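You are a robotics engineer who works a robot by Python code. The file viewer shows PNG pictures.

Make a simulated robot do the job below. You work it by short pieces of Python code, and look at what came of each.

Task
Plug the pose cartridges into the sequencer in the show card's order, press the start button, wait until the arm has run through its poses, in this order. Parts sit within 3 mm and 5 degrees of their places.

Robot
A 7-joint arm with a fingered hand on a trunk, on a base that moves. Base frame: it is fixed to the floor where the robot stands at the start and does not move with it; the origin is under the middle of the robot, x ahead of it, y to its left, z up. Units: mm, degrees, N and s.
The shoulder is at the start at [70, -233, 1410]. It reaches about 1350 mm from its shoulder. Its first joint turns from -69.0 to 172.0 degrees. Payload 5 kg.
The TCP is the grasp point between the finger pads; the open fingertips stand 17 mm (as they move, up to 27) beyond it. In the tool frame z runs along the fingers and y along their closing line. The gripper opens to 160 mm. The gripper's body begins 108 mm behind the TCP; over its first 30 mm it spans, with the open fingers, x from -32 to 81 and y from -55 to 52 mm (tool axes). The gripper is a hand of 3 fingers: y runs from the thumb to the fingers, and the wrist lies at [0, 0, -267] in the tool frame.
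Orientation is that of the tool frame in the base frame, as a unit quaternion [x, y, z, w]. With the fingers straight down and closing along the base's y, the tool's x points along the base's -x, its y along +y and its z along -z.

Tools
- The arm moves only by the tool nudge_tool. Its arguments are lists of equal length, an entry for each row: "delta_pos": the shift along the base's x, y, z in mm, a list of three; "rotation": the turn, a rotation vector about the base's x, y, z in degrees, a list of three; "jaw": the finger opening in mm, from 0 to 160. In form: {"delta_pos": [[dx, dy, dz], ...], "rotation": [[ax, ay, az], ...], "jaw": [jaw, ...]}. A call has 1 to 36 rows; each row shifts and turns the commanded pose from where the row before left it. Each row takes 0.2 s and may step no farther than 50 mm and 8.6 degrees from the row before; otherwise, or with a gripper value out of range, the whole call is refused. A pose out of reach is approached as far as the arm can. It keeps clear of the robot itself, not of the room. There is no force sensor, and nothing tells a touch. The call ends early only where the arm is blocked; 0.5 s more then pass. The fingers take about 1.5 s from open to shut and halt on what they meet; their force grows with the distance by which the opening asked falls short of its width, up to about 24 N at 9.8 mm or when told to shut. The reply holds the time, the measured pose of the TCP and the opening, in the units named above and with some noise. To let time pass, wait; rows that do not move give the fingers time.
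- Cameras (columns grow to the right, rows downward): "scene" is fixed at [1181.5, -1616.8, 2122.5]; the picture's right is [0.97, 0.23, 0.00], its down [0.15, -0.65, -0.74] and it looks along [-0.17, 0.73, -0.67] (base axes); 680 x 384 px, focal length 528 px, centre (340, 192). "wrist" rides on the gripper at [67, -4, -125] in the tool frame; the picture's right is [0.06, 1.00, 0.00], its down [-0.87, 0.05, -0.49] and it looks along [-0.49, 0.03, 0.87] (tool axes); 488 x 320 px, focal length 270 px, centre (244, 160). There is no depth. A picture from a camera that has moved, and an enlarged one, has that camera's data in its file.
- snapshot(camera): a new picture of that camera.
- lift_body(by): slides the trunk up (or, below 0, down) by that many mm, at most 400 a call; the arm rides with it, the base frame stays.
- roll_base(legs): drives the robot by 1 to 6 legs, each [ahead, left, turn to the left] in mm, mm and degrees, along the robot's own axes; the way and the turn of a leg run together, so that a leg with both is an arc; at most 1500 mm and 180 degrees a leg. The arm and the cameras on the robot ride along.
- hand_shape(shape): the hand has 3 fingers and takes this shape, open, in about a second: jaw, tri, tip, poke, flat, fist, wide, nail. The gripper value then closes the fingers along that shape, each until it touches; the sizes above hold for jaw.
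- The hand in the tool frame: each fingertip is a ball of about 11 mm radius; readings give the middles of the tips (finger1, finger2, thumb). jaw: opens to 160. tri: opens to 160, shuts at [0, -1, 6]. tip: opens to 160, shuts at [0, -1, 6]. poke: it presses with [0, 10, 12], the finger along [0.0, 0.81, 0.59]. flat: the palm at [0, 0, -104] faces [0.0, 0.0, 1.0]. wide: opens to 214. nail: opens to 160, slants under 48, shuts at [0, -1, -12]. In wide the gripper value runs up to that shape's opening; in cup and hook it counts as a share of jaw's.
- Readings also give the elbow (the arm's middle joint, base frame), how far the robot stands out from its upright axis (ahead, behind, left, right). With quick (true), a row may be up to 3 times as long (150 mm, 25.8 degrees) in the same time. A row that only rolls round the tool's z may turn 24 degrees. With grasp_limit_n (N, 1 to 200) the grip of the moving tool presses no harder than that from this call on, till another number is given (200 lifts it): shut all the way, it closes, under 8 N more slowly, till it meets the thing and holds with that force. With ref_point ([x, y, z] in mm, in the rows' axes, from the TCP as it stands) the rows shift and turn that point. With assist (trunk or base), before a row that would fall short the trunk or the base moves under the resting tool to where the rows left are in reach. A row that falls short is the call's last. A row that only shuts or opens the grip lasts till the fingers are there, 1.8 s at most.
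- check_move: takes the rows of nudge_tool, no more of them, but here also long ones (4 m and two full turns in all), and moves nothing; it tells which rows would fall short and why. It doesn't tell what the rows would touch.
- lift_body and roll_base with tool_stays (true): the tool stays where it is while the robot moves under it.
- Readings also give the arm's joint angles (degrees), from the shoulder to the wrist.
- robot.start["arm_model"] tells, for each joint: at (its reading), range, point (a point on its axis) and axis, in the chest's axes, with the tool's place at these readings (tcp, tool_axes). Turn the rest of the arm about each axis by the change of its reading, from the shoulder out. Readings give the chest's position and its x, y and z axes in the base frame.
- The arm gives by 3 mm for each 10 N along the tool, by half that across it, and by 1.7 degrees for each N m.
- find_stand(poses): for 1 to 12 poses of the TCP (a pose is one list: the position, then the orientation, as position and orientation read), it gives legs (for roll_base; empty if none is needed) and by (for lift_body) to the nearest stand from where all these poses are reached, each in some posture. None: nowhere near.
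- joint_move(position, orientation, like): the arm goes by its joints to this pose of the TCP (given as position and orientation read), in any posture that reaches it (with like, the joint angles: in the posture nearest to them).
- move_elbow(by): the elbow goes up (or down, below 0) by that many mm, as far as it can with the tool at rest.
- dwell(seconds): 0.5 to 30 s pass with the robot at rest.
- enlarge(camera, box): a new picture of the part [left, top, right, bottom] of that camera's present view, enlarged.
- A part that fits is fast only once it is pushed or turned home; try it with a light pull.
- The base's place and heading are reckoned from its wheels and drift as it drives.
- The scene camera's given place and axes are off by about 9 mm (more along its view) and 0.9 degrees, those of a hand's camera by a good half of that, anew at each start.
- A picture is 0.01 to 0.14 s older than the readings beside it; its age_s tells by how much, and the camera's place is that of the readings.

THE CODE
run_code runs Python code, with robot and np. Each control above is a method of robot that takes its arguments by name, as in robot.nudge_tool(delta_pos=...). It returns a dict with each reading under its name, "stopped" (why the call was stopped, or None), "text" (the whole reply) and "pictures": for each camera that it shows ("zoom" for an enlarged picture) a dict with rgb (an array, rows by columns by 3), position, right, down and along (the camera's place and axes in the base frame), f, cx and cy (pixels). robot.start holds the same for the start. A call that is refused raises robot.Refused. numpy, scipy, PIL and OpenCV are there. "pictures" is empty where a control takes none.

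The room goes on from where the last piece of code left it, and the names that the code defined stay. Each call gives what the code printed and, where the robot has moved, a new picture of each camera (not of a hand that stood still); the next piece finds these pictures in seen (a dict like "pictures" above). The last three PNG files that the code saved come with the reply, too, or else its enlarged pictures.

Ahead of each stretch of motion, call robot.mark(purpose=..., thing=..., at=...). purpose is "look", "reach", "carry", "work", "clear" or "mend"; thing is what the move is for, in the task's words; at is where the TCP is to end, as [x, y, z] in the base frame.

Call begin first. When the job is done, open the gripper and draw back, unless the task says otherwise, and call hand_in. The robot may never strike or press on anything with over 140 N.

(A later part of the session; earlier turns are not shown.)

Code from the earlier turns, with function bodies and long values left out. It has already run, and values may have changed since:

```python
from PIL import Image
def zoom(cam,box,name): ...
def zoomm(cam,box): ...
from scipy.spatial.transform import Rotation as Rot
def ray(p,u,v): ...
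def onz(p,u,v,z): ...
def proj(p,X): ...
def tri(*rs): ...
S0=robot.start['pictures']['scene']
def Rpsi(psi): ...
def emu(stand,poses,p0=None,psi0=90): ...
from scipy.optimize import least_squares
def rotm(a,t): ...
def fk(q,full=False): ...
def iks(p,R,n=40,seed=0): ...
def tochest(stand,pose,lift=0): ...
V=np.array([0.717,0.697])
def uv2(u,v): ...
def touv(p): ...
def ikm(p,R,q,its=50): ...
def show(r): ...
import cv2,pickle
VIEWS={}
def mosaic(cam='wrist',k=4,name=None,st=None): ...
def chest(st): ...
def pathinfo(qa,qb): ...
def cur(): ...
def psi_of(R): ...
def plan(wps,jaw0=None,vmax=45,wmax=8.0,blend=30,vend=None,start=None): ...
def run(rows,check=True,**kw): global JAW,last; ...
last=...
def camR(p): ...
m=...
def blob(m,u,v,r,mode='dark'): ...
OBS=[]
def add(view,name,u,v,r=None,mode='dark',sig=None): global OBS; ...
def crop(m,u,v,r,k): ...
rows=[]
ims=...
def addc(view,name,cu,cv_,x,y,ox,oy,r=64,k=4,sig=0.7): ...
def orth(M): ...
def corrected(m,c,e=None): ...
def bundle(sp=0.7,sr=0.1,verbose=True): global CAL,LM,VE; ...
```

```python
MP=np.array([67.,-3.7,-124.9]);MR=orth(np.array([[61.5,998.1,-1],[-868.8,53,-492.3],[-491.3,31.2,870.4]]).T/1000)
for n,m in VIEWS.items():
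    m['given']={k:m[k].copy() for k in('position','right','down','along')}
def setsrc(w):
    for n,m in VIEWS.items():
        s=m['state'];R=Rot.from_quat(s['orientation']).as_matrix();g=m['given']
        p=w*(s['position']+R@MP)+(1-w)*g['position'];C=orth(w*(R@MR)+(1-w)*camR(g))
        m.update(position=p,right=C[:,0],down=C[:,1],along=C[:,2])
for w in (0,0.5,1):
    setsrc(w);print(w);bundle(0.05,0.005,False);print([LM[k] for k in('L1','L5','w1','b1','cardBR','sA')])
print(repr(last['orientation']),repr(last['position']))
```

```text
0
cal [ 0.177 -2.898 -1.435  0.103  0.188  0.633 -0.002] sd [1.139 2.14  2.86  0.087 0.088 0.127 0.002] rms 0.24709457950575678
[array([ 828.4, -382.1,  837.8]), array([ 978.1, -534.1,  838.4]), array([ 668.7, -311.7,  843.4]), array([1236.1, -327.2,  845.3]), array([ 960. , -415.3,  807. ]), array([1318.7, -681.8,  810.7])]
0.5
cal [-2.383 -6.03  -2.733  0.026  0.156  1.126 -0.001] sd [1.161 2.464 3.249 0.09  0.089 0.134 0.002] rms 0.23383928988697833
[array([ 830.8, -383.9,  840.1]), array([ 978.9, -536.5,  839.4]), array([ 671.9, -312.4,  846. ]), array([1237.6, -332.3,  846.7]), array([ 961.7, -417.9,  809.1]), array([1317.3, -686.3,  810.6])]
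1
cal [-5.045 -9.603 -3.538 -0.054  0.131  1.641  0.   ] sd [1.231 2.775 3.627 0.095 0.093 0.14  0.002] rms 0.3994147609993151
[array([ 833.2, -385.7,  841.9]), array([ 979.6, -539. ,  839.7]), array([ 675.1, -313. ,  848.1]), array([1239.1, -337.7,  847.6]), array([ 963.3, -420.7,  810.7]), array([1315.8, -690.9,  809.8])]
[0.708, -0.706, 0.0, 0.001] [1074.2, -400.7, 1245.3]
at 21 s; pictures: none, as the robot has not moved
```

```python
setsrc(0.25);bundle(0.6,0.07,False)
def CV(n): return corrected(VIEWS[n],CAL,VE.get(n))
def colmask(a,col):
    a=a.astype(float);R,G,B=a[...,0],a[...,1],a[...,2]
    if col=='red': return (R>1.35*G)&(R>50)
    if col=='blue': return (B>1.15*G)&(B>1.4*R)&(B>45)
    if col=='yellow': return (R>1.0*G)&(B<0.55*G)&(R>70)
    if col=='green': return (B<0.60*G)&(R<0.6*G)&(G>55)&(np.abs(B-R)<0.16*G)
    if col=='white': return (R>0.82*G)&(R>95)
def outline(m,col,X,rad=30):
    u,v=proj(m,X);r=int(rad*m['f']/((np.array(X)-m['position'])@m['along'])*1.3)
    u0,v0=max(0,int(u)-r),max(0,int(v)-r)
    a=m['rgb'][v0:int(v)+r,u0:int(u)+r];k=cv2.morphologyEx(colmask(a,col).astype(np.uint8),cv2.MORPH_OPEN,np.ones((3,3),np.uint8))
    n,lab,st,_=cv2.connectedComponentsWithStats(k);big=[i for i in range(1,n) if st[i,4]>0.2*st[1:,4].max()]
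    k=np.isin(lab,big).astype(np.uint8)
    c=np.vstack([q[:,0] for q in cv2.findContours(k,cv2.RETR_EXTERNAL,cv2.CHAIN_APPROX_NONE)[0]])
    h=cv2.convexHull(c);d=np.array([cv2.pointPolygonTest(h,(float(x),float(y)),True) for x,y in c])
    return c[d<1.5]+[u0+.5,v0+.5]
def boxpts(x,y,zt,th,w,d,h,rr=1.2):
    f=np.array([np.cos(np.radians(th)),np.sin(np.radians(th)),0]);s=np.array([-f[1],f[0],0]);P=[]
    for a in(-1,1):
        for b in(-1,1):
            for c in(-1,1):
                for k in range(3):
                    e=np.array([d/2,w/2,h/2])-rr*0.6;e[k]+=rr*0.6
                    P.append(np.array([x,y,zt-h/2])+a*e[0]*f+b*e[1]*s+np.array([0,0,c*e[2]]))
    return np.array(P)
from scipy.spatial import ConvexHull
def hulld(m,P,c):
    H=ConvexHull(proj(m,P));return (c@H.equations[:,:2].T+H.equations[:,2]).max(1)+0.5
def drawbox(m,P,c=None,size=400):
    q=proj(m,P);u,v=q.mean(0);r=int(np.abs(q-[u,v]).max()*1.5);u=int(u);v=int(v);k=size/(2*r)
    a=np.array(Image.fromarray(m['rgb']).crop((u-r,v-r,u+r,v+r)).resize((size,size),Image.BICUBIC))
    h=q[ConvexHull(q).vertices];cv2.polylines(a,[(((h-[u-r,v-r])*k-.5)*16).astype(np.int32)],True,(255,0,255),1,cv2.LINE_AA,4)
    return a
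CART=dict(red=[930,-35,843,295],yellow=[1027,-140,843,15],blue=[1243,-330,843,200],green=[1250,-433,843,28],white=[669,-305,843,305])
c3=CV('v3');CART['red'][:2]=onz(c3,1122,886,843)[:2];CART['yellow'][:2]=onz(c3,1024,706,843)[:2]
sets=[('blue','v1'),('blue','v2'),('blue','v3'),('green','v1'),('green','v2'),('green','v3'),('white','v2'),('white','v3')]
C={s:outline(CV(s[1]),s[0],np.array(CART[s[0]][:3])-[0,0,10]) for s in sets};CVs={v:CV(v) for v in VIEWS}
cols=['blue','green','white']
def f(x):
    return np.concatenate([hulld(CVs[v],boxpts(*x[3+4*cols.index(c):7+4*cols.index(c)],*x[:3]),C[(c,v)]) for c,v in sets])
s=least_squares(f,np.r_[30,22,22,np.ravel([CART[c] for c in cols])],loss='soft_l1');print(s.x,np.std(s.fun));DIM=s.x[:3]
for i,c in enumerate(cols): CART[c]=s.x[3+4*i:7+4*i]
def fitcart(col,views,zt=None,x0=None):
    x0=np.array(CART[col] if x0 is None else x0,float);ms=[CV(v) for v in views]
    cs=[outline(m,col,x0[:3]-[0,0,10]) for m in ms]
    def f(x):
        r=np.concatenate([hulld(m,boxpts(*x,*DIM),c) for m,c in zip(ms,cs)])
        return np.r_[r,0 if zt is None else (x[2]-zt)*300]
    s=least_squares(f,x0 if zt is None else np.r_[x0[:2],zt,x0[3]],loss='cauchy')
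    print(col,views,s.x,'rms',np.median(np.abs(s.fun)).round(2));return s.x,[drawbox(m,boxpts(*s.x,*DIM)) for m in ms]
ims=[drawbox(CVs[v],boxpts(*CART[c],*DIM)) for c,v in sets]
for c in('red','yellow'):
    CART[c],im=fitcart(c,['v3'],zt=843);ims+=im
Image.fromarray(np.vstack([np.hstack(ims[:5]),np.hstack(ims[5:])])).save('a.png')
print(touv(CART['red']),touv(CART['yellow']))
print('back edge',[touv(onz(c3,u,v,803)) for u,v in[(30,5),(1178,1008)]],'wall shadow',touv(onz(c3,1165,1030,803)))
```

```text
cal [ 0.298 -1.216 -0.674 -0.01   0.277  0.213 -0.   ] sd [1.958 2.333 2.817 0.139 0.247 0.273 0.002] rms 0.19035540328438044
[  32.2   23.9   25.9 1243.6 -326.2  844.5  205.7 1248.7 -433.5  845.3   30.5  670.4 -304.7  843.4  308.3] 0.548378842008462
red ['v3'] [947.8   6.1 843.  307.8] rms 0.27
yellow ['v3'] [1024.1 -128.9  843.    26.1] rms 0.4
[132.9 540. ] [282.8 500.5]
back edge [array([843.4, 615.4]), array([-22.6, 598.8])] wall shadow [-35.6 620. ]
at 21 s; pictures: a.png
```

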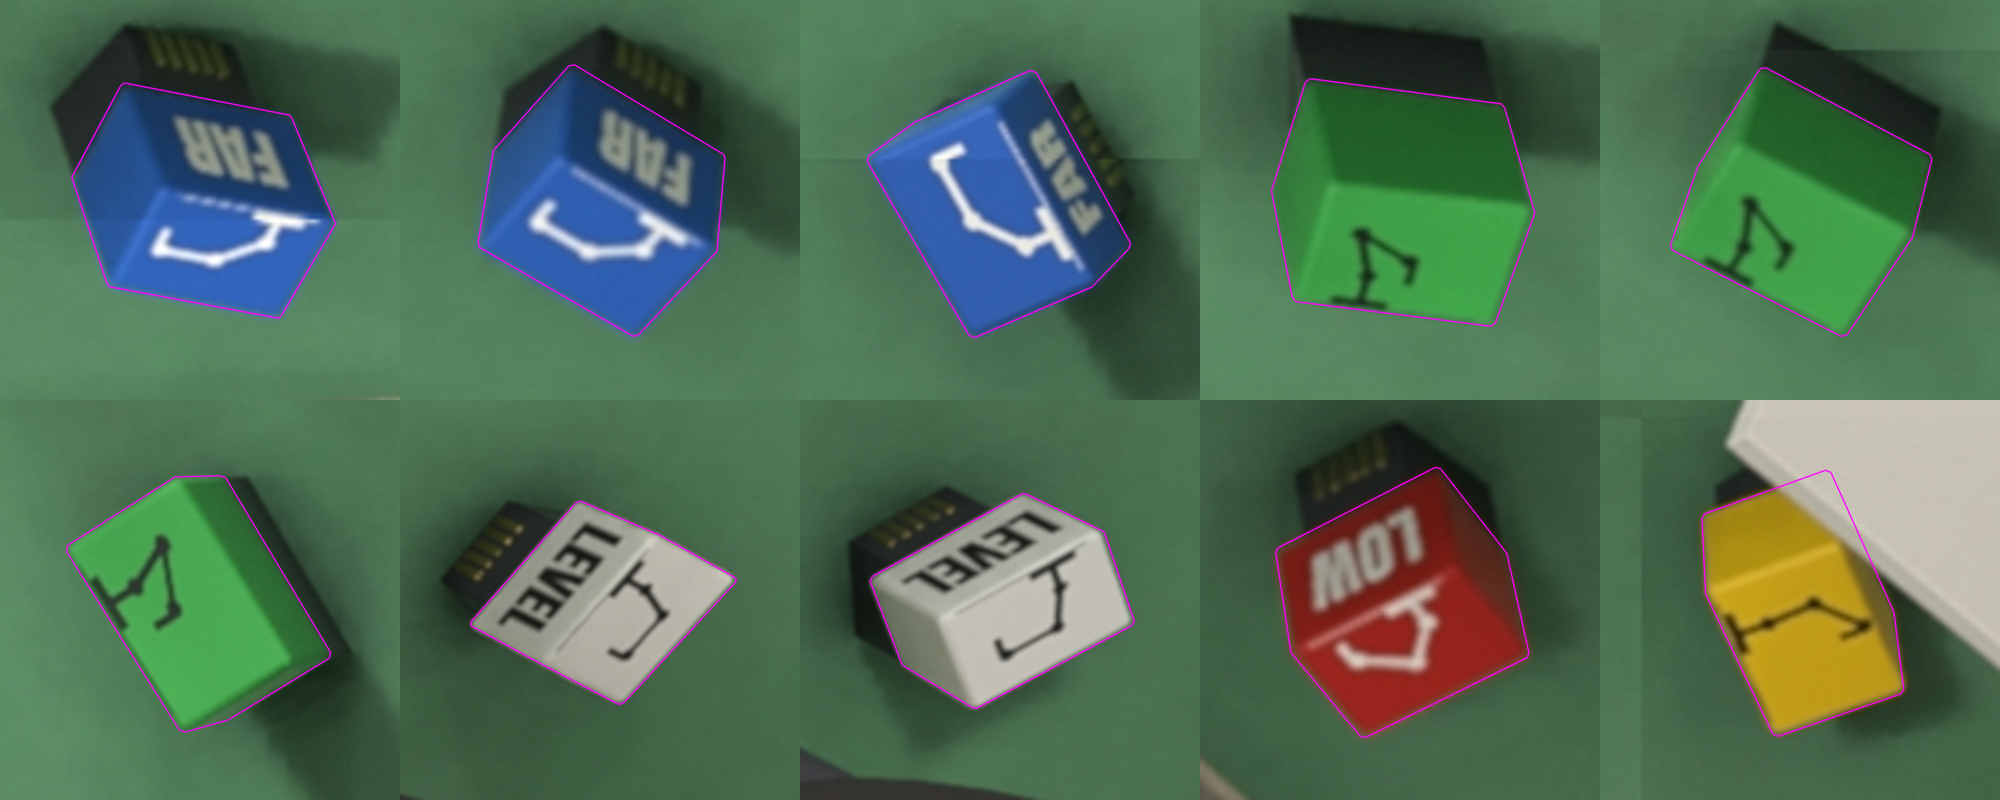

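```python
z=zoomm('scene',[250,130,330,190]);Image.fromarray(z['rgb']).save('a.png');ZF=z
z=zoomm('scene',[350,0,450,110]);Image.fromarray(z['rgb']).save('b.png');ZH=z
a=onz(S0,0,213,0);b=onz(S0,165,160,0);print('left wall floor',a,b,touv(a),touv(b))
o,d=ray(S0,233,15)
t=np.linalg.solve(np.c_[d[:2],-(b-a)[:2]],(a-o)[:2]);print('corner',touv(o+d*t[0]))
cp,cR=chest(last)
for pose in [(948,6,838,128),(948,6,1130,128),(1024,-129,838,206),(1244,-326,838,26),(1249,-433,838,30)]:
    q,e=ikm(cR.T@(np.array(pose[:3])-cp),cR.T@Rpsi(pose[3]).as_matrix(),last['joint angles'],50)
    p,R,pts,axs=fk(q,True);W=pts@cR.T+cp
    print(pose,q,'elbow',touv(W[3]),W[3][2].round(),'J5',touv(W[4]),W[4][2].round(),'J6',touv(W[5]),'J5 axis',(cR@axs[4])@np.r_[V,0])
q=np.array(last['joint angles']);p,R,pts,axs=fk(q,True);W=pts@cR.T+cp;print(proj(ZH,W[4:]),ZH['f']/((W[4:]-ZH['position'])@ZH['along']))
```

```text
left wall floor [-1224.7    70.4     0. ] [-526.2  737.3    0. ] [-1427.5  -972.9] [-1418.7    -7.3]
corner [-1413.4   582.9]
(948, 6, 838, 128) [  86.8   -5.4 -120.7   48.2  -64.3   17.1   57.2] elbow [356.1 208.1] 1360.0 J5 [115.8 518.5] 1195.0 J6 [133.2 540.1] J5 axis 0.7430781752221487
(948, 6, 1130, 128) [ 111.6   -4.  -126.7   62.   -65.1   36.4   65.9] elbow [368.2 179.9] 1594.0 J5 [105.  491.7] 1472.0 J6 [133.2 540.1] J5 axis 0.694650841985427
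(1024, -129, 838, 206) [  89.5   10.7 -120.    66.   -61.8   11.2  -21. ] elbow [513.3 191.2] 1386.0 J5 [271.3 486.2] 1197.0 J6 [282.8 500.5] J5 axis 0.7605694710754709
(1244, -326, 838, 26) [  87.4   26.1 -118.1   55.7  -63.8   14.   134.3] elbow [651.1 133. ] 1369.0 J5 [557.1 510.7] 1196.0 J6 [577.5 520.8] J5 axis 0.4271222849856268
(1249, -433, 838, 30) [  88.7   37.  -117.8   66.8  -62.8    9.9  129.2] elbow [738.7  71.1] 1382.0 J5 [643.1 442.9] 1197.0 J6 [657.7 449.8] J5 axis 0.41638561034645605
[[306.3  48.5]
 [360.8 166.3]
 [354.5 236.2]] [1.5 1.4 1.4]
at 21 s; pictures: a.png, b.png
```

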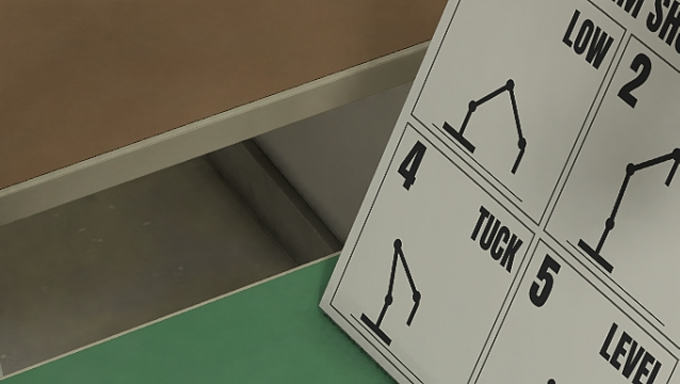

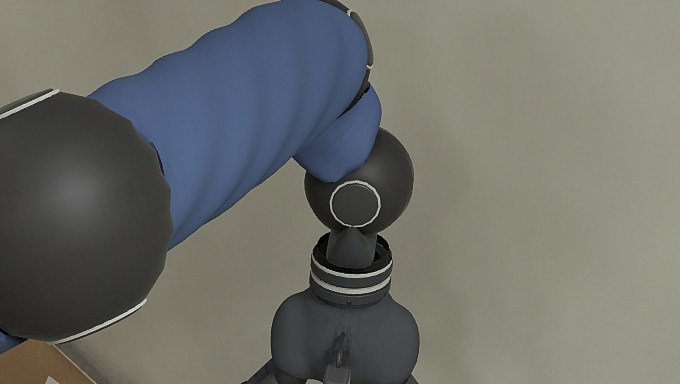

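```python
print('skirting',touv(onz(ZF,210,158,0)),touv(onz(ZF,290,262,0)),'table back',touv(onz(S0,363,151,810)),touv(onz(S0,500,273,810)))
robot.mark(purpose='reach',thing='LOW cartridge',at=[948,6,838])
r=run(plan([((945,0,1150),128,70),((945,0,960),128,56,35)]))
m=mosaic(name='v4');Image.fromarray(m['rgb']).save('a.png')
```

```text
skirting [-1119.3   596.4] [-927.1  591.8] table back [ 39.5 543.8] [799.7 569.9]
17 rows; psi 127.7 {'stopped': None, 'clock': 24.9, 'position': [944.1, 1.9, 960.3], 'orientation': [-0.323, 0.946, 0.0, -0.002], 'width': 57.2, 'fingertips': [[14.5, 39.0, 6.4], [-14.6, 38.8, 5.8], [0.0, -39.7, 5.2]], 'joint angles': [98.6, -2.9, -122.8, 60.4, -64.3, 23.2, 65.2], 'elbow': [881.8, -406.6, 1473.1], 'robot x, y, heading': [276.0, -641.7, 36.8], 'chest position': [283.5, -638.8, 1409.8]}
at 25 s; pictures: scene, wrist, a.png
```

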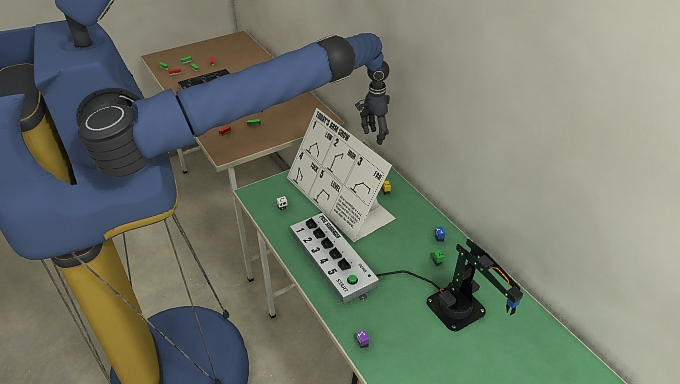

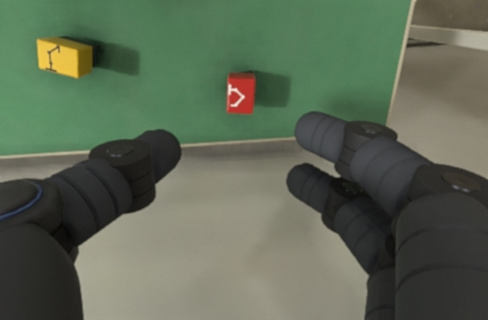

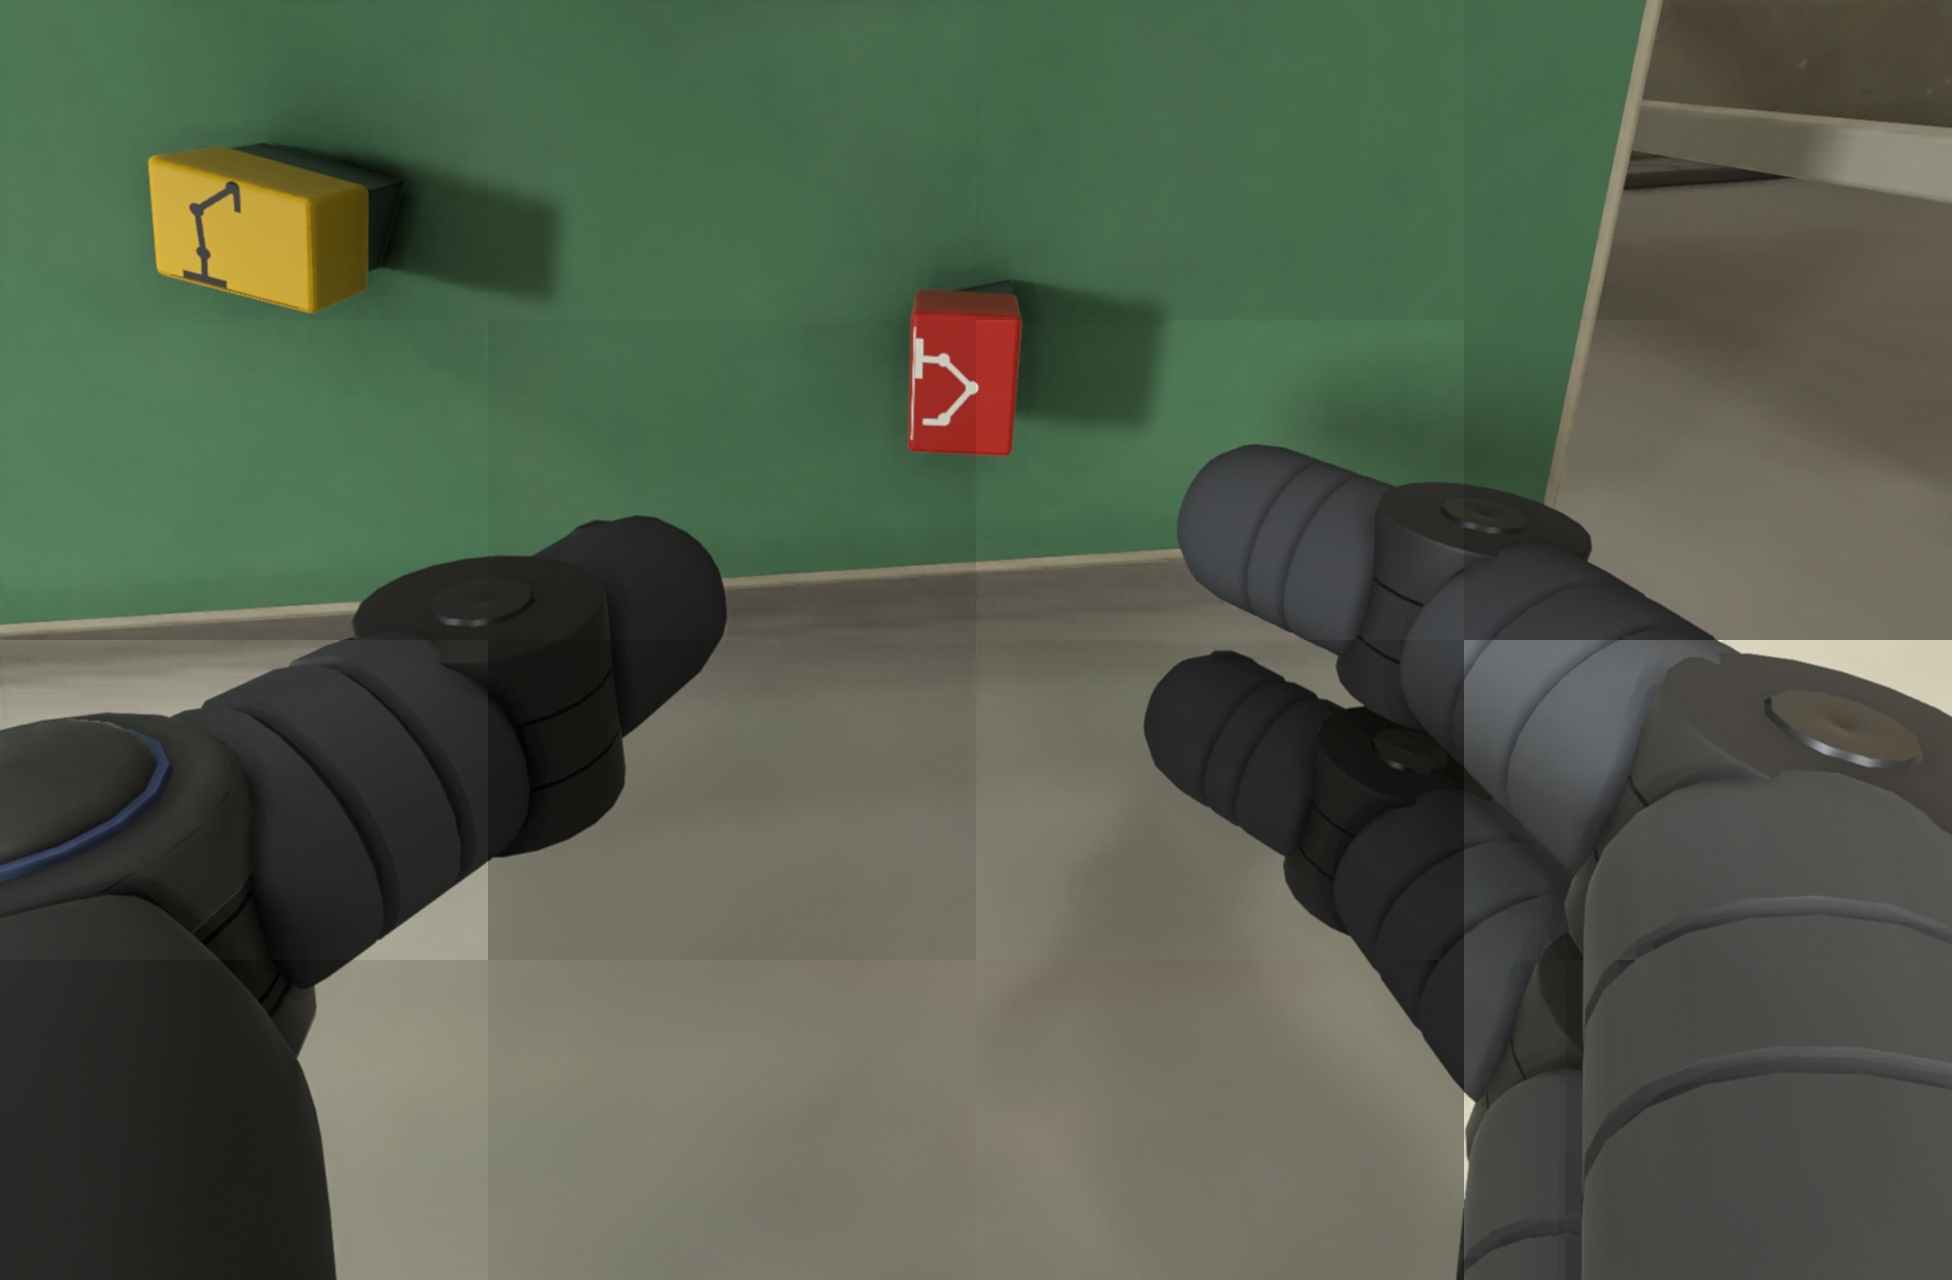

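```python
def prep(n,w=0.25):
    m=VIEWS[n]
    if 'given' not in m: m['given']={k:m[k].copy() for k in('position','right','down','along')}
    s=m['state'];R=Rot.from_quat(s['orientation']).as_matrix();g=m['given']
    print('cam in tool',R.T@(g['position']-s['position']),np.degrees(Rot.from_matrix((R@MR).T@orth(camR(g))).as_rotvec()).round(2).tolist())
    p=w*(s['position']+R@MP)+(1-w)*g['position'];C=orth(w*(R@MR)+(1-w)*camR(g))
    m.update(position=p,right=C[:,0],down=C[:,1],along=C[:,2])
prep('v4')
k3=4*488/60/ (4*2) # unused
def z2m(x,y,cu,cv_,ox): # from the 2x shown 60x40 zoom to mosaic pixels
    return (cu+((x-ox)/2+84-244)/8)*4,(cv_+(y/2-160)/8)*4
for n,(x,y) in dict(r1=(336,362),r2=(326,404),r3=(265,401)).items(): add('v3',n,*z2m(x,y,281,217,0),sig=0.7)
for n,(x,y) in dict(y1=(899,336),y2=(952,313),y3=(1011,338)).items(): add('v3',n,*z2m(x,y,257,174,640),sig=0.7)
for n,(x,y) in dict(r1=(943.5,359.5),r2=(972,387.5),r3=(944,420),y1=(203.5,253.5),y2=(196,209),y3=(232,188)).items(): add('v4',n,x,y,sig=1)
bundle(0.6,0.07,False);print({k:LM[k] for k in('r1','r2','r3','y1','y2','y3')})
CART['red'],im1=fitcart('red',['v3','v4']);CART['yellow'],im2=fitcart('yellow',['v3','v4'])
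def toolcam(m):
    R=MR@Rot.from_rotvec(np.radians(CAL[3:6])).as_matrix();o=dict(m);o.update(position=MP+MR@CAL[:3],right=R[:,0],down=R[:,1],along=R[:,2],f=m['f']*(1+CAL[6]));return o
def sph(c,r,n=600):
    i=np.arange(n)+.5;ph=np.arccos(1-2*i/n);t=np.pi*(1+5**.5)*i
    return np.array(c)+r*np.c_[np.cos(t)*np.sin(ph),np.sin(t)*np.sin(ph),np.cos(ph)]
T=toolcam(VIEWS['v4']);T['rgb']=(255*(T['rgb']/255.)**0.6).astype(np.uint8)
im3=[drawbox(T,sph(c,11),size=533) for c in last['fingertips']]
Image.fromarray(np.vstack([np.hstack(im1+im2)[:,:1599],np.hstack(im3)])).save('a.png')
```

```text
cam in tool [  68.2   -3.9 -124. ] [-0.06, 0.0, -0.11]
cal [ 0.828 -0.052  0.008  0.016  0.484  0.023 -0.   ] sd [1.9   2.045 2.721 0.131 0.172 0.205 0.002] rms 0.18122833130230223
{'r1': array([943. ,  -3.9, 846.3]), 'r2': array([943.5,   4.9, 846.4]), 'r3': array([953.4,   5.1, 846.2]), 'y1': array([1028.1, -134.4,  847.3]), 'y2': array([1020.6, -139. ,  847.4]), 'y3': array([1011.8, -135.2,  847.3])}
red ['v3', 'v4'] [944.8   3.4 846.4 308.2] rms 0.82
yellow ['v3', 'v4'] [1023.4 -132.7  843.8   25.8] rms 0.44
at 25 s; pictures: a.png
```

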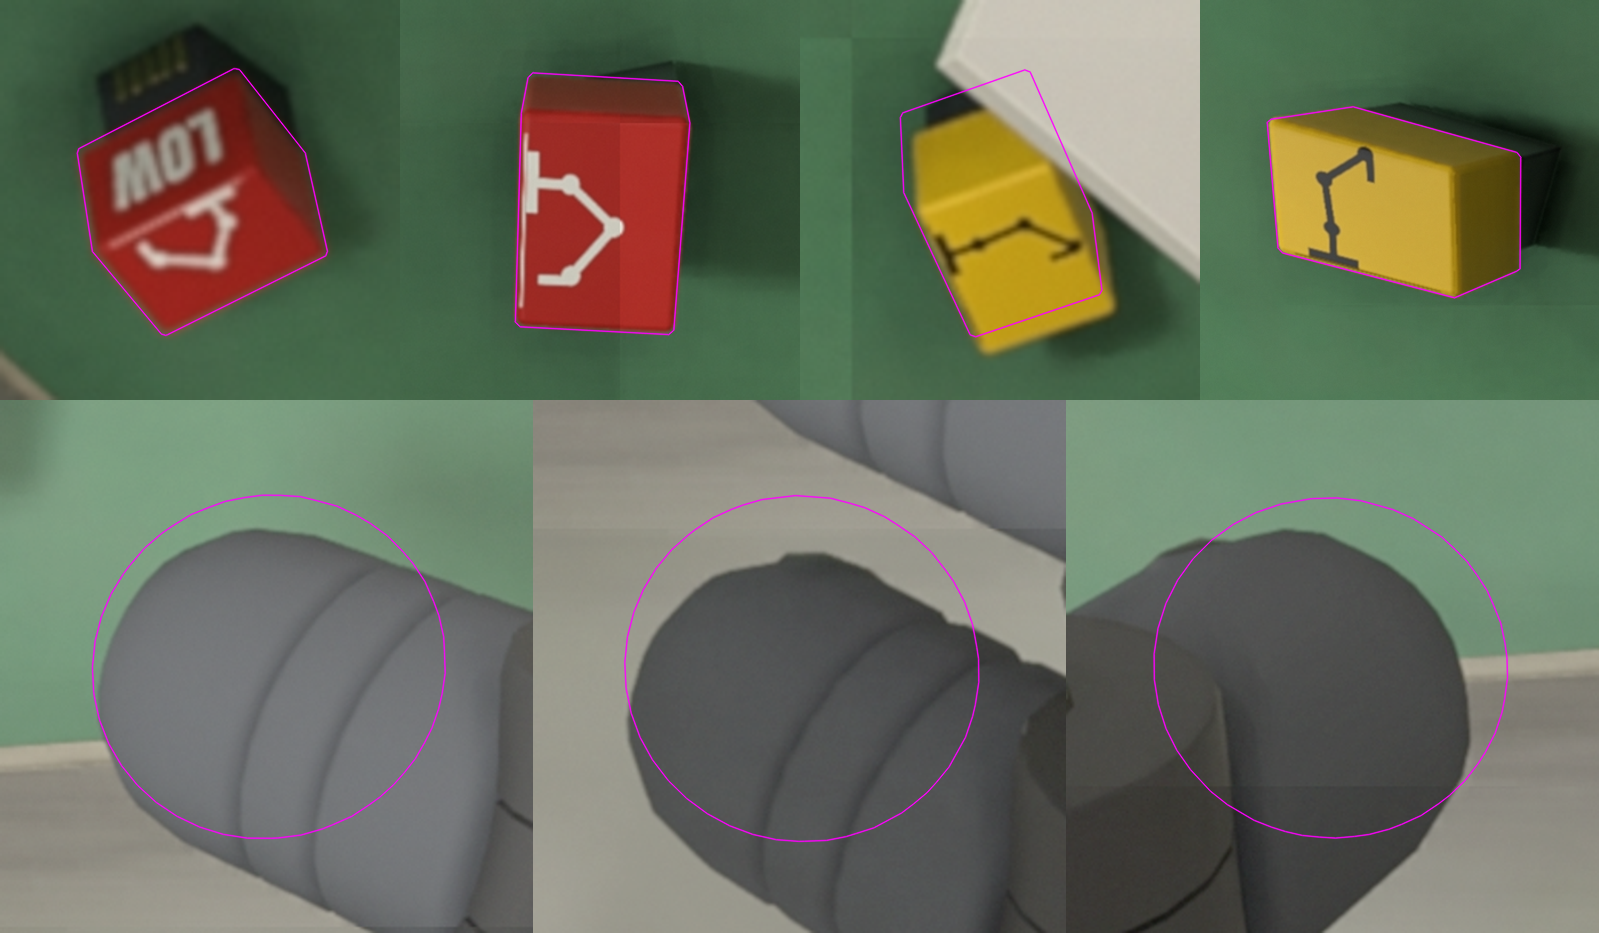

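```python
T=toolcam(VIEWS['v4']);FP=np.array([0,0,6.]);dist=(FP-T['position'])@T['along']
FUV=proj(T,FP)+np.array([-1.4,2.1])*T['f']/dist;FSIG=0.7*T['f']/dist
def toolcam(m,c=None):
    c=CAL if c is None else c
    R=MR@Rot.from_rotvec(np.radians(c[3:6])).as_matrix();o=dict(m);o.update(position=MP+MR@c[:3],right=R[:,0],down=R[:,1],along=R[:,2],f=m['f']*(1+c[6]));return o
def bundle(sp=0.6,sr=0.07,verbose=False):
    global CAL,LM,VE
    names=sorted({o[1] for o in OBS if sum(1 for q in OBS if q[1]==o[1])>1});vs=sorted({o[0] for o in OBS})
    ob=[o for o in OBS if o[1] in names]
    X0=np.array([tri(*[ray(VIEWS[o[0]],o[2],o[3]) for o in ob if o[1]==n])[0] for n in names])
    iz=[[names.index(n) for n in g if n in names] for g in (['L1','L2','L3','L4','L5','done'],['r2','y2','b2','g2','w2'])]
    def f(x):
        c=x[:7];E=x[7:7+6*len(vs)].reshape(-1,6);X=x[7+6*len(vs):].reshape(-1,3)
        C={v:corrected(VIEWS[v],c,E[i]) for i,v in enumerate(vs)}
        r=[(proj(C[o[0]],X[names.index(o[1])])-o[2:4])/o[4] for o in ob]
        lv=np.concatenate([(X[i,2]-X[i,2].mean())/0.7 for i in iz])
        return np.r_[np.ravel(r),c[:3]/3,c[3:6]/0.35,c[6]/0.001,(E[:,:3]/sp).ravel(),(E[:,3:]/sr).ravel(),(proj(toolcam(VIEWS['v4'],c),FP)-FUV)/FSIG,lv]
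    s=least_squares(f,np.r_[np.zeros(7+6*len(vs)),X0.ravel()],loss='soft_l1',f_scale=2)
    CAL=s.x[:7];VE={v:s.x[7+6*i:13+6*i] for i,v in enumerate(vs)};LM=dict(zip(names,s.x[7+6*len(vs):].reshape(-1,3)))
    sd=np.sqrt(np.diag(np.linalg.inv(s.jac.T@s.jac)))
    with np.printoptions(precision=2):
        print('cal',CAL,'sd',sd[:7],'rms',np.sqrt(np.mean(s.fun[:2*len(ob)]**2)).round(2),'cost',round(s.cost,1))
        if verbose:
            for v in vs: print(v,VE[v])
    for o,e in zip(ob,s.fun[:2*len(ob)].reshape(-1,2)):
        if np.linalg.norm(e)>2.5: print('big',o[:2],e)
for w in (0,1,0.5):
    setsrc(w);bundle(verbose=True);print({k:LM[k] for k in('r2','y2','b2','g2','w2','L1','L5','cardBR')})
ZT=np.mean([LM[k][2] for k in('r2','y2','b2','g2','w2')]);print(ZT)
DIM=np.array([31.8,23.6,25.7])
CART['red'],im1=fitcart('red',['v4'],zt=LM['r2'][2]);CART['yellow'],im2=fitcart('yellow',['v4'],zt=LM['y2'][2])
```

```text
cal [ 1.86 -1.91  1.31  0.04  0.54  0.11 -0.  ] sd [0.76 0.73 2.15 0.1  0.12 0.11 0.  ] rms 0.2 cost 6.3
v1 [-0.25  0.15 -0.2   0.02  0.01 -0.  ]
v2 [ 0.44 -0.32  0.27 -0.03  0.01 -0.02]
v3 [-0.29  0.21  0.    0.03 -0.    0.03]
v4 [ 0.12 -0.05 -0.07 -0.   -0.    0.  ]
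{'r2': array([941.7,   4.9, 844.3]), 'y2': array([1018.8, -139.1,  844.7]), 'b2': array([1239.9, -325.8,  844.5]), 'g2': array([1245.8, -441.8,  844.7]), 'w2': array([ 663.6, -305.9,  844.5]), 'L1': array([ 825.8, -381.7,  837.8]), 'L5': array([ 976.4, -531.6,  837.7]), 'cardBR': array([ 957.1, -413.2,  806.6])}
cal [ 1.5  -2.57  0.61 -0.21  0.54  0.05  0.  ] sd [0.81 0.73 2.12 0.11 0.12 0.12 0.  ] rms 0.2 cost 9.5
v1 [-0.11 -0.02  0.68  0.04  0.04 -0.  ]
v2 [ 0.03 -0.54 -0.33 -0.09 -0.01 -0.04]
v3 [ 0.02  0.64 -0.35  0.09  0.01  0.02]
v4 [ 0.06 -0.06  0.06 -0.01 -0.01  0.01]
{'r2': array([942.3,   5.2, 846.8]), 'y2': array([1019.3, -138.3,  846.5]), 'b2': array([1240.6, -325.3,  846.9]), 'g2': array([1246.6, -441.2,  847. ]), 'w2': array([ 665.3, -306.4,  846.5]), 'L1': array([ 827. , -381.7,  839.2]), 'L5': array([ 977.8, -531.1,  839.1]), 'cardBR': array([ 958.4, -412.9,  808.4])}
cal [ 1.67 -2.25  0.96 -0.09  0.54  0.08  0.  ] sd [0.78 0.73 2.13 0.11 0.12 0.11 0.  ] rms 0.18 cost 6.2
v1 [-0.19  0.07  0.22  0.03  0.02 -0.  ]
v2 [ 0.23 -0.44 -0.04 -0.06  0.   -0.03]
v3 [-0.14  0.42 -0.17  0.06  0.    0.03]
v4 [ 0.09 -0.05 -0.01 -0.01 -0.01  0.01]
{'r2': array([942. ,   5.1, 845.6]), 'y2': array([1019. , -138.7,  845.6]), 'b2': array([1240.3, -325.5,  845.7]), 'g2': array([1246.2, -441.5,  845.8]), 'w2': array([ 664.5, -306.1,  845.5]), 'L1': array([ 826.4, -381.7,  838.5]), 'L5': array([ 977.1, -531.3,  838.4]), 'cardBR': array([ 957.8, -413. ,  807.5])}
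845.6377802422779
red ['v4'] [943.4   3.6 845.6 308.3] rms 1.02
yellow ['v4'] [1019.9 -130.9  845.6   25.9] rms 0.53
at 25 s; pictures: none, as the robot has not moved
```

```python
robot.mark(purpose='reach',thing='LOW cartridge',at=[943.4,3.6,840.5])
r=run(plan([((943.4,3.6,880),128.3,48,35),((943.4,3.6,840.5),128.3,44,20)]))
def grab(n,k=4):
    m=mosaic(name=n,k=k);prep(n,0.5);return m
m=grab('v5')
def intool(col,n,zt=None,x0=None):
    x,im=fitcart(col,[n],zt=zt,x0=x0);s=VIEWS[n]['state'];R=Rot.from_quat(s['orientation'])
    print(' top centre in tool',R.inv().apply(x[:3]-s['position']),'dpsi',(x[3]-psi_of(R)+90)%180-90);return x,im
x,im=intool('red','v5',ZT)
Image.fromarray(m['rgb']).save('a.png');Image.fromarray(im[0]).save('b.png')
```

```text
6 rows; psi 128.3 {'stopped': None, 'clock': 26.4, 'position': [943.9, 1.0, 840.5], 'orientation': [-0.328, 0.945, 0.001, 0.003], 'width': 44.9, 'fingertips': [[14.9, 33.4, 5.9], [-15.3, 33.6, 6.1], [0.5, -33.8, 5.4]], 'joint angles': [90.0, -5.3, -125.8, 53.7, -59.7, 19.7, 63.1], 'elbow': [868.0, -390.9, 1386.3], 'robot x, y, heading': [276.0, -641.7, 36.8], 'chest position': [283.0, -638.7, 1410.3]}
cam in tool [  67.3   -3.1 -124.7] [0.14, -0.12, -0.09]
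red ['v5'] [943.2   1.6 845.6 308.7] rms 0.86
 top centre in tool [ 0.1  0.9 -5.1] dpsi 0.4139605893121825
at 26 s; pictures: scene, wrist, a.png, b.png
```

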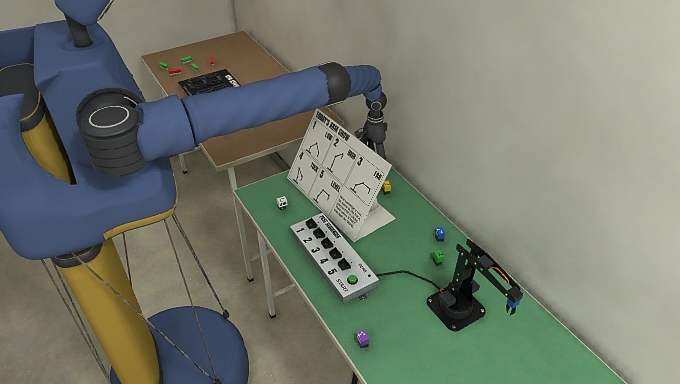

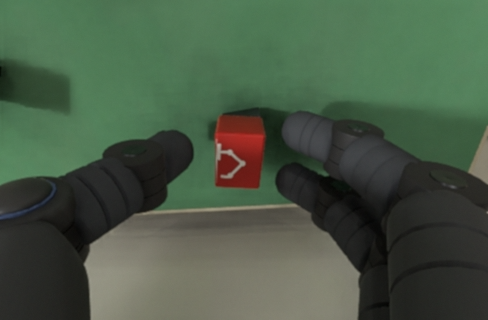

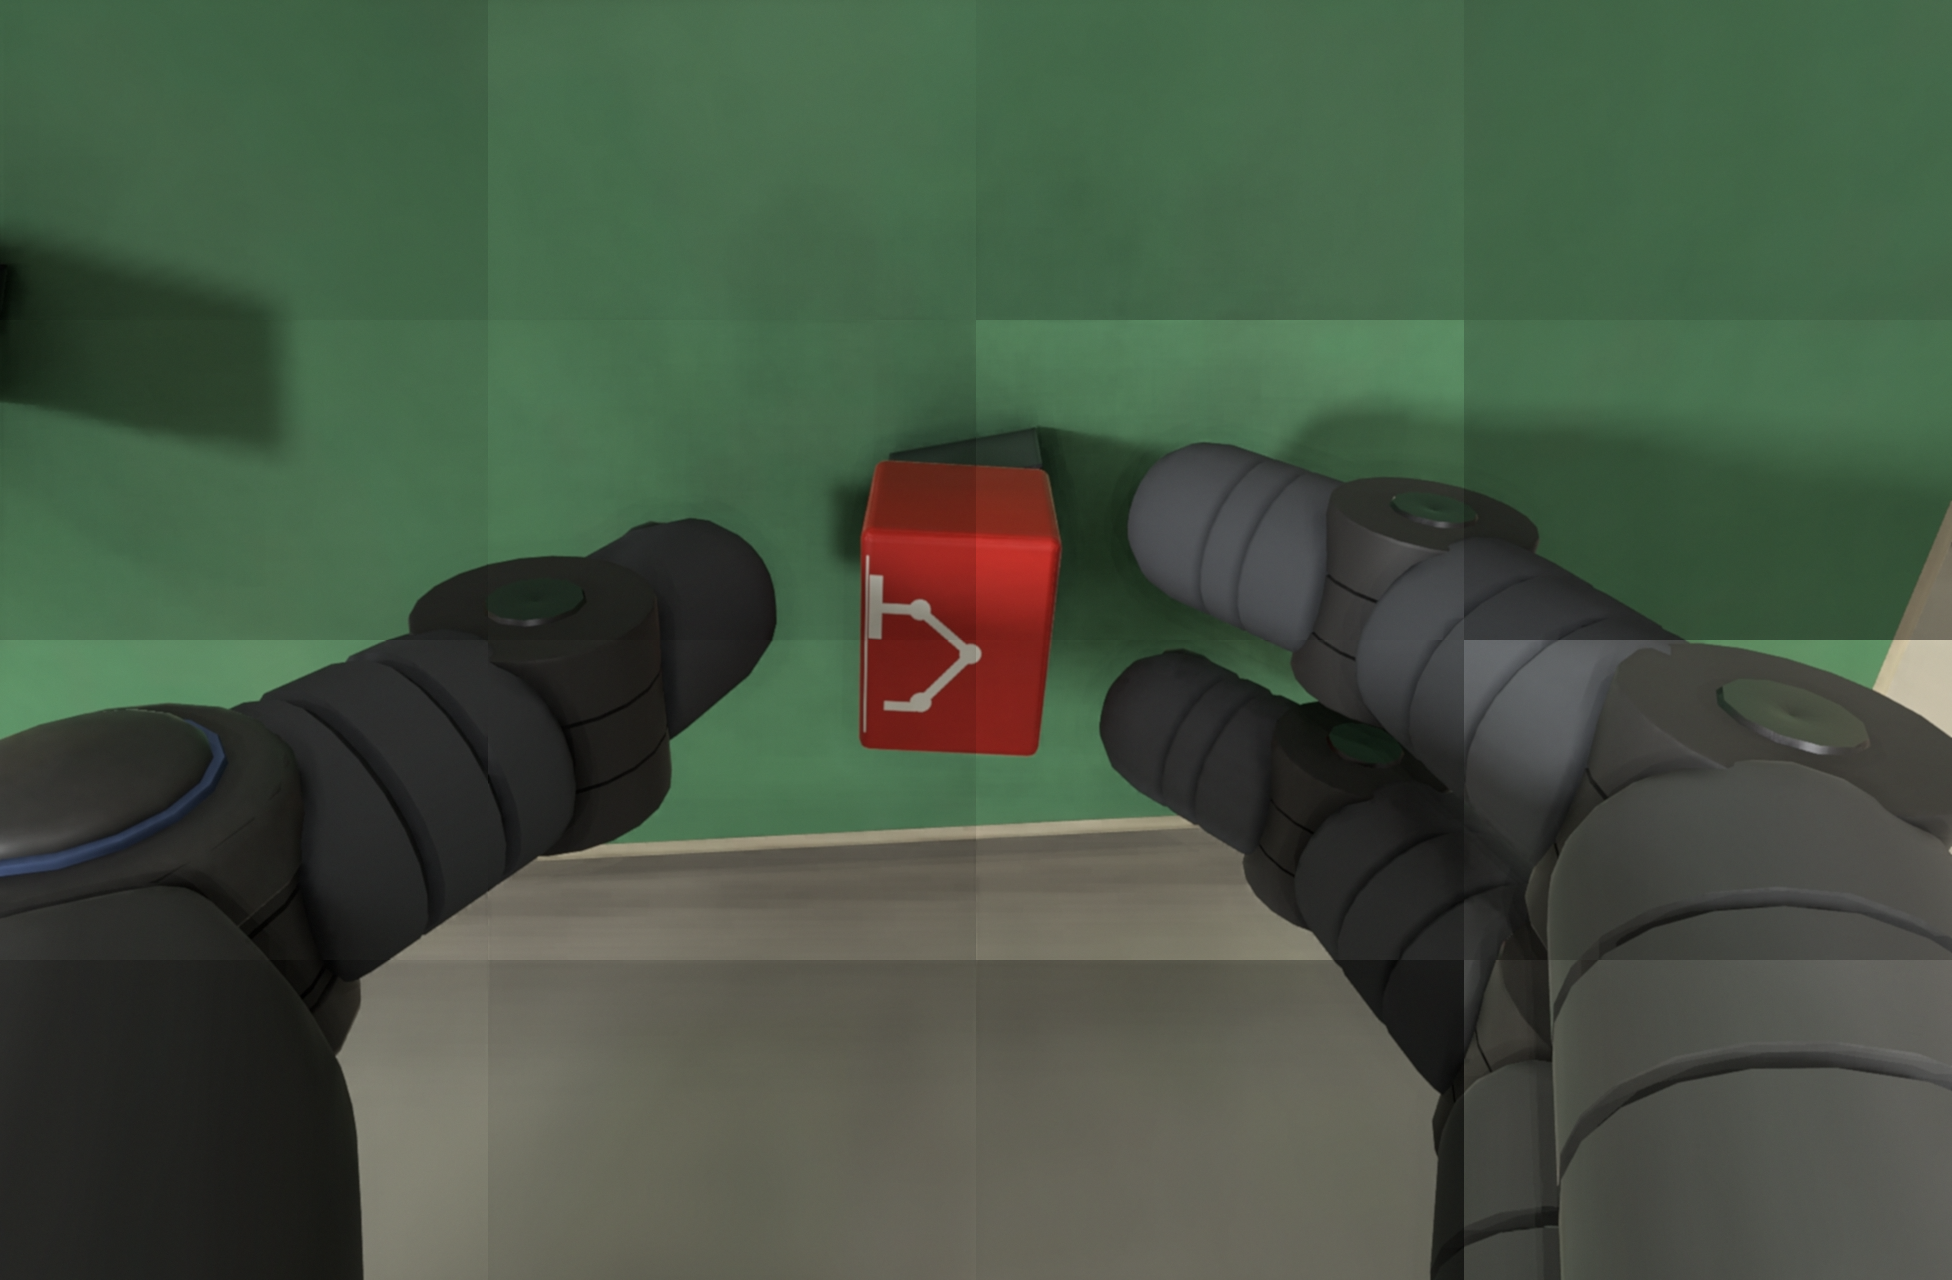

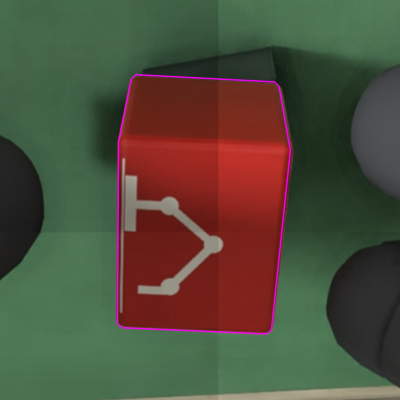

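```python
for n,(x,y) in dict(r1=(919.5,609),r2=(970,654),r3=(921,702.5)).items(): add('v5',n,x,y,sig=1.2)
def grip(js):
    return run(dict(delta_pos=[[0,0,0]]*len(js),rotation=[[0,0,0]]*len(js),jaw=js),check=False)
robot.mark(purpose='reach',thing='LOW cartridge',at=last['position'])
r=grip([27,0])
m=grab('v6')
x,im=intool('red','v6',ZT)
Image.fromarray(m['rgb'][300:1000,500:1500]).save('a.png');Image.fromarray(im[0]).save('b.png')
```

```text
2 rows; psi 128.3 {'stopped': None, 'clock': 29.1, 'position': [944.3, 1.1, 840.3], 'orientation': [-0.328, 0.945, 0.001, 0.003], 'width': 22.0, 'fingertips': [[15.2, 21.0, 6.1], [-15.2, 21.1, 6.5], [1.0, -19.0, 4.0]], 'joint angles': [90.0, -5.3, -125.8, 53.6, -59.7, 19.7, 63.0], 'elbow': [872.4, -388.0, 1388.0], 'robot x, y, heading': [276.0, -641.7, 36.8], 'chest position': [283.1, -638.8, 1410.3]}
cam in tool [  67.3   -3.3 -124.7] [0.12, -0.09, -0.08]
red ['v6'] [943.5   2.1 845.8 309.2] rms 0.88
 top centre in tool [-0.   1.2 -5.5] dpsi 0.9545219188203191
at 29 s; pictures: scene, wrist, a.png, b.png
```

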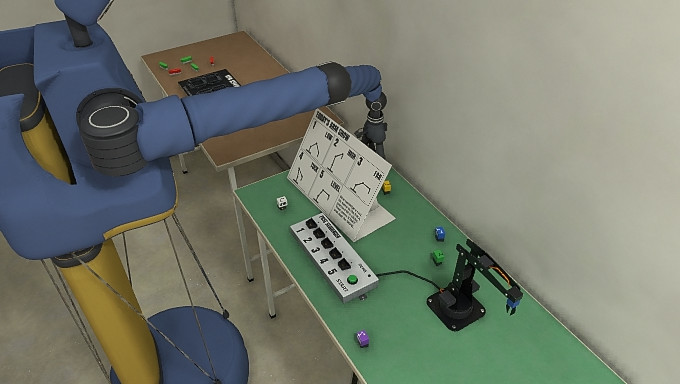

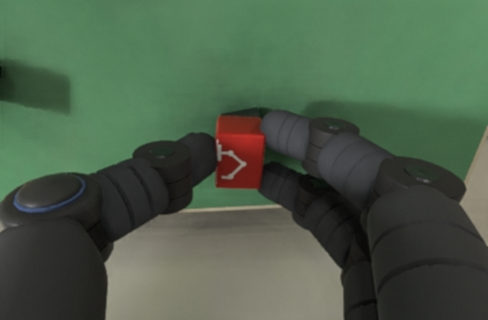

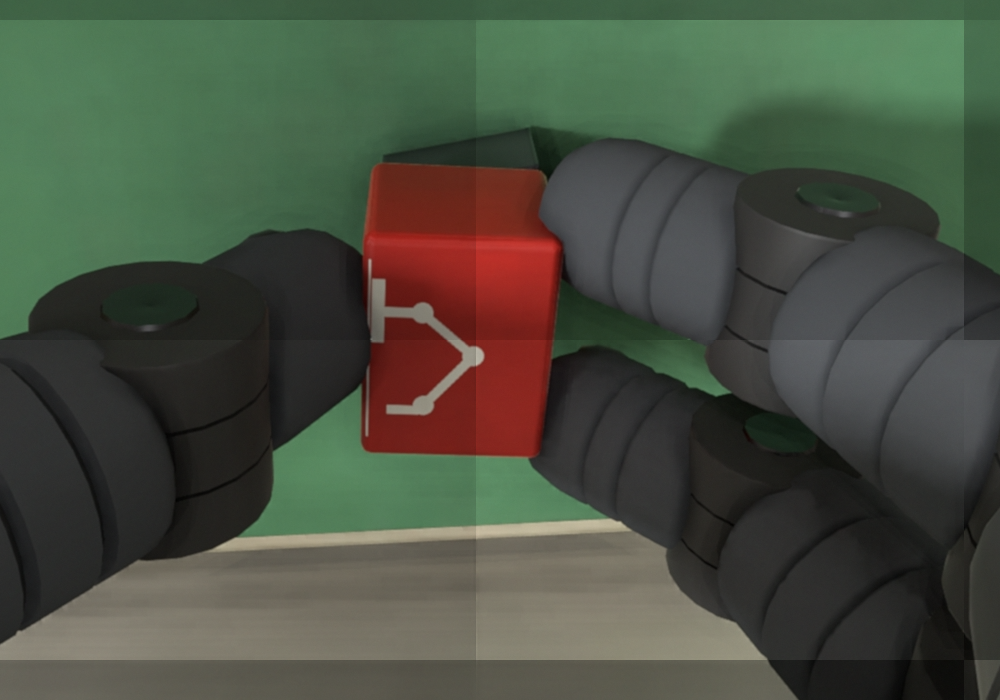

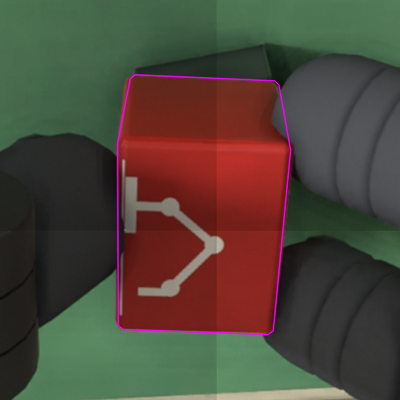

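```python
bundle()
def gcrop(m,u,v,r,k,g=0.5):
    a=crop(m,u,v,r,k);return (255*(a/255.)**g).astype(np.uint8)
cs=[('v1',1488,285),('v1',1770,262),('v2',1162,268),('v2',1362,340),('v3',1480,145),('v3',1535,240)]
ims=[gcrop(VIEWS[n],u,v,75,4) for n,u,v in cs]
Image.fromarray(np.vstack([np.hstack(ims[:3]),np.hstack(ims[3:])])).save('a.png')
print([LM['L%d'%i] for i in range(1,6)]);d=LM['L5']-LM['L1'];print(np.degrees(np.arctan2(d[1],d[0])),np.linalg.norm(d)/4)
```

```text
cal [ 1.84 -2.11  1.24 -0.04  0.5   0.05  0.  ] sd [0.75 0.72 2.12 0.09 0.11 0.11 0.  ] rms 0.19 cost 8.1
[array([ 826.7, -382.2,  838.3]), array([ 864.3, -419.5,  838.3]), array([ 901.9, -456.9,  838.3]), array([ 939.5, -494.2,  838.3]), array([ 977.3, -531.6,  838.3])]
-44.78283657618405 53.039254755142274
at 29 s; pictures: a.png
```

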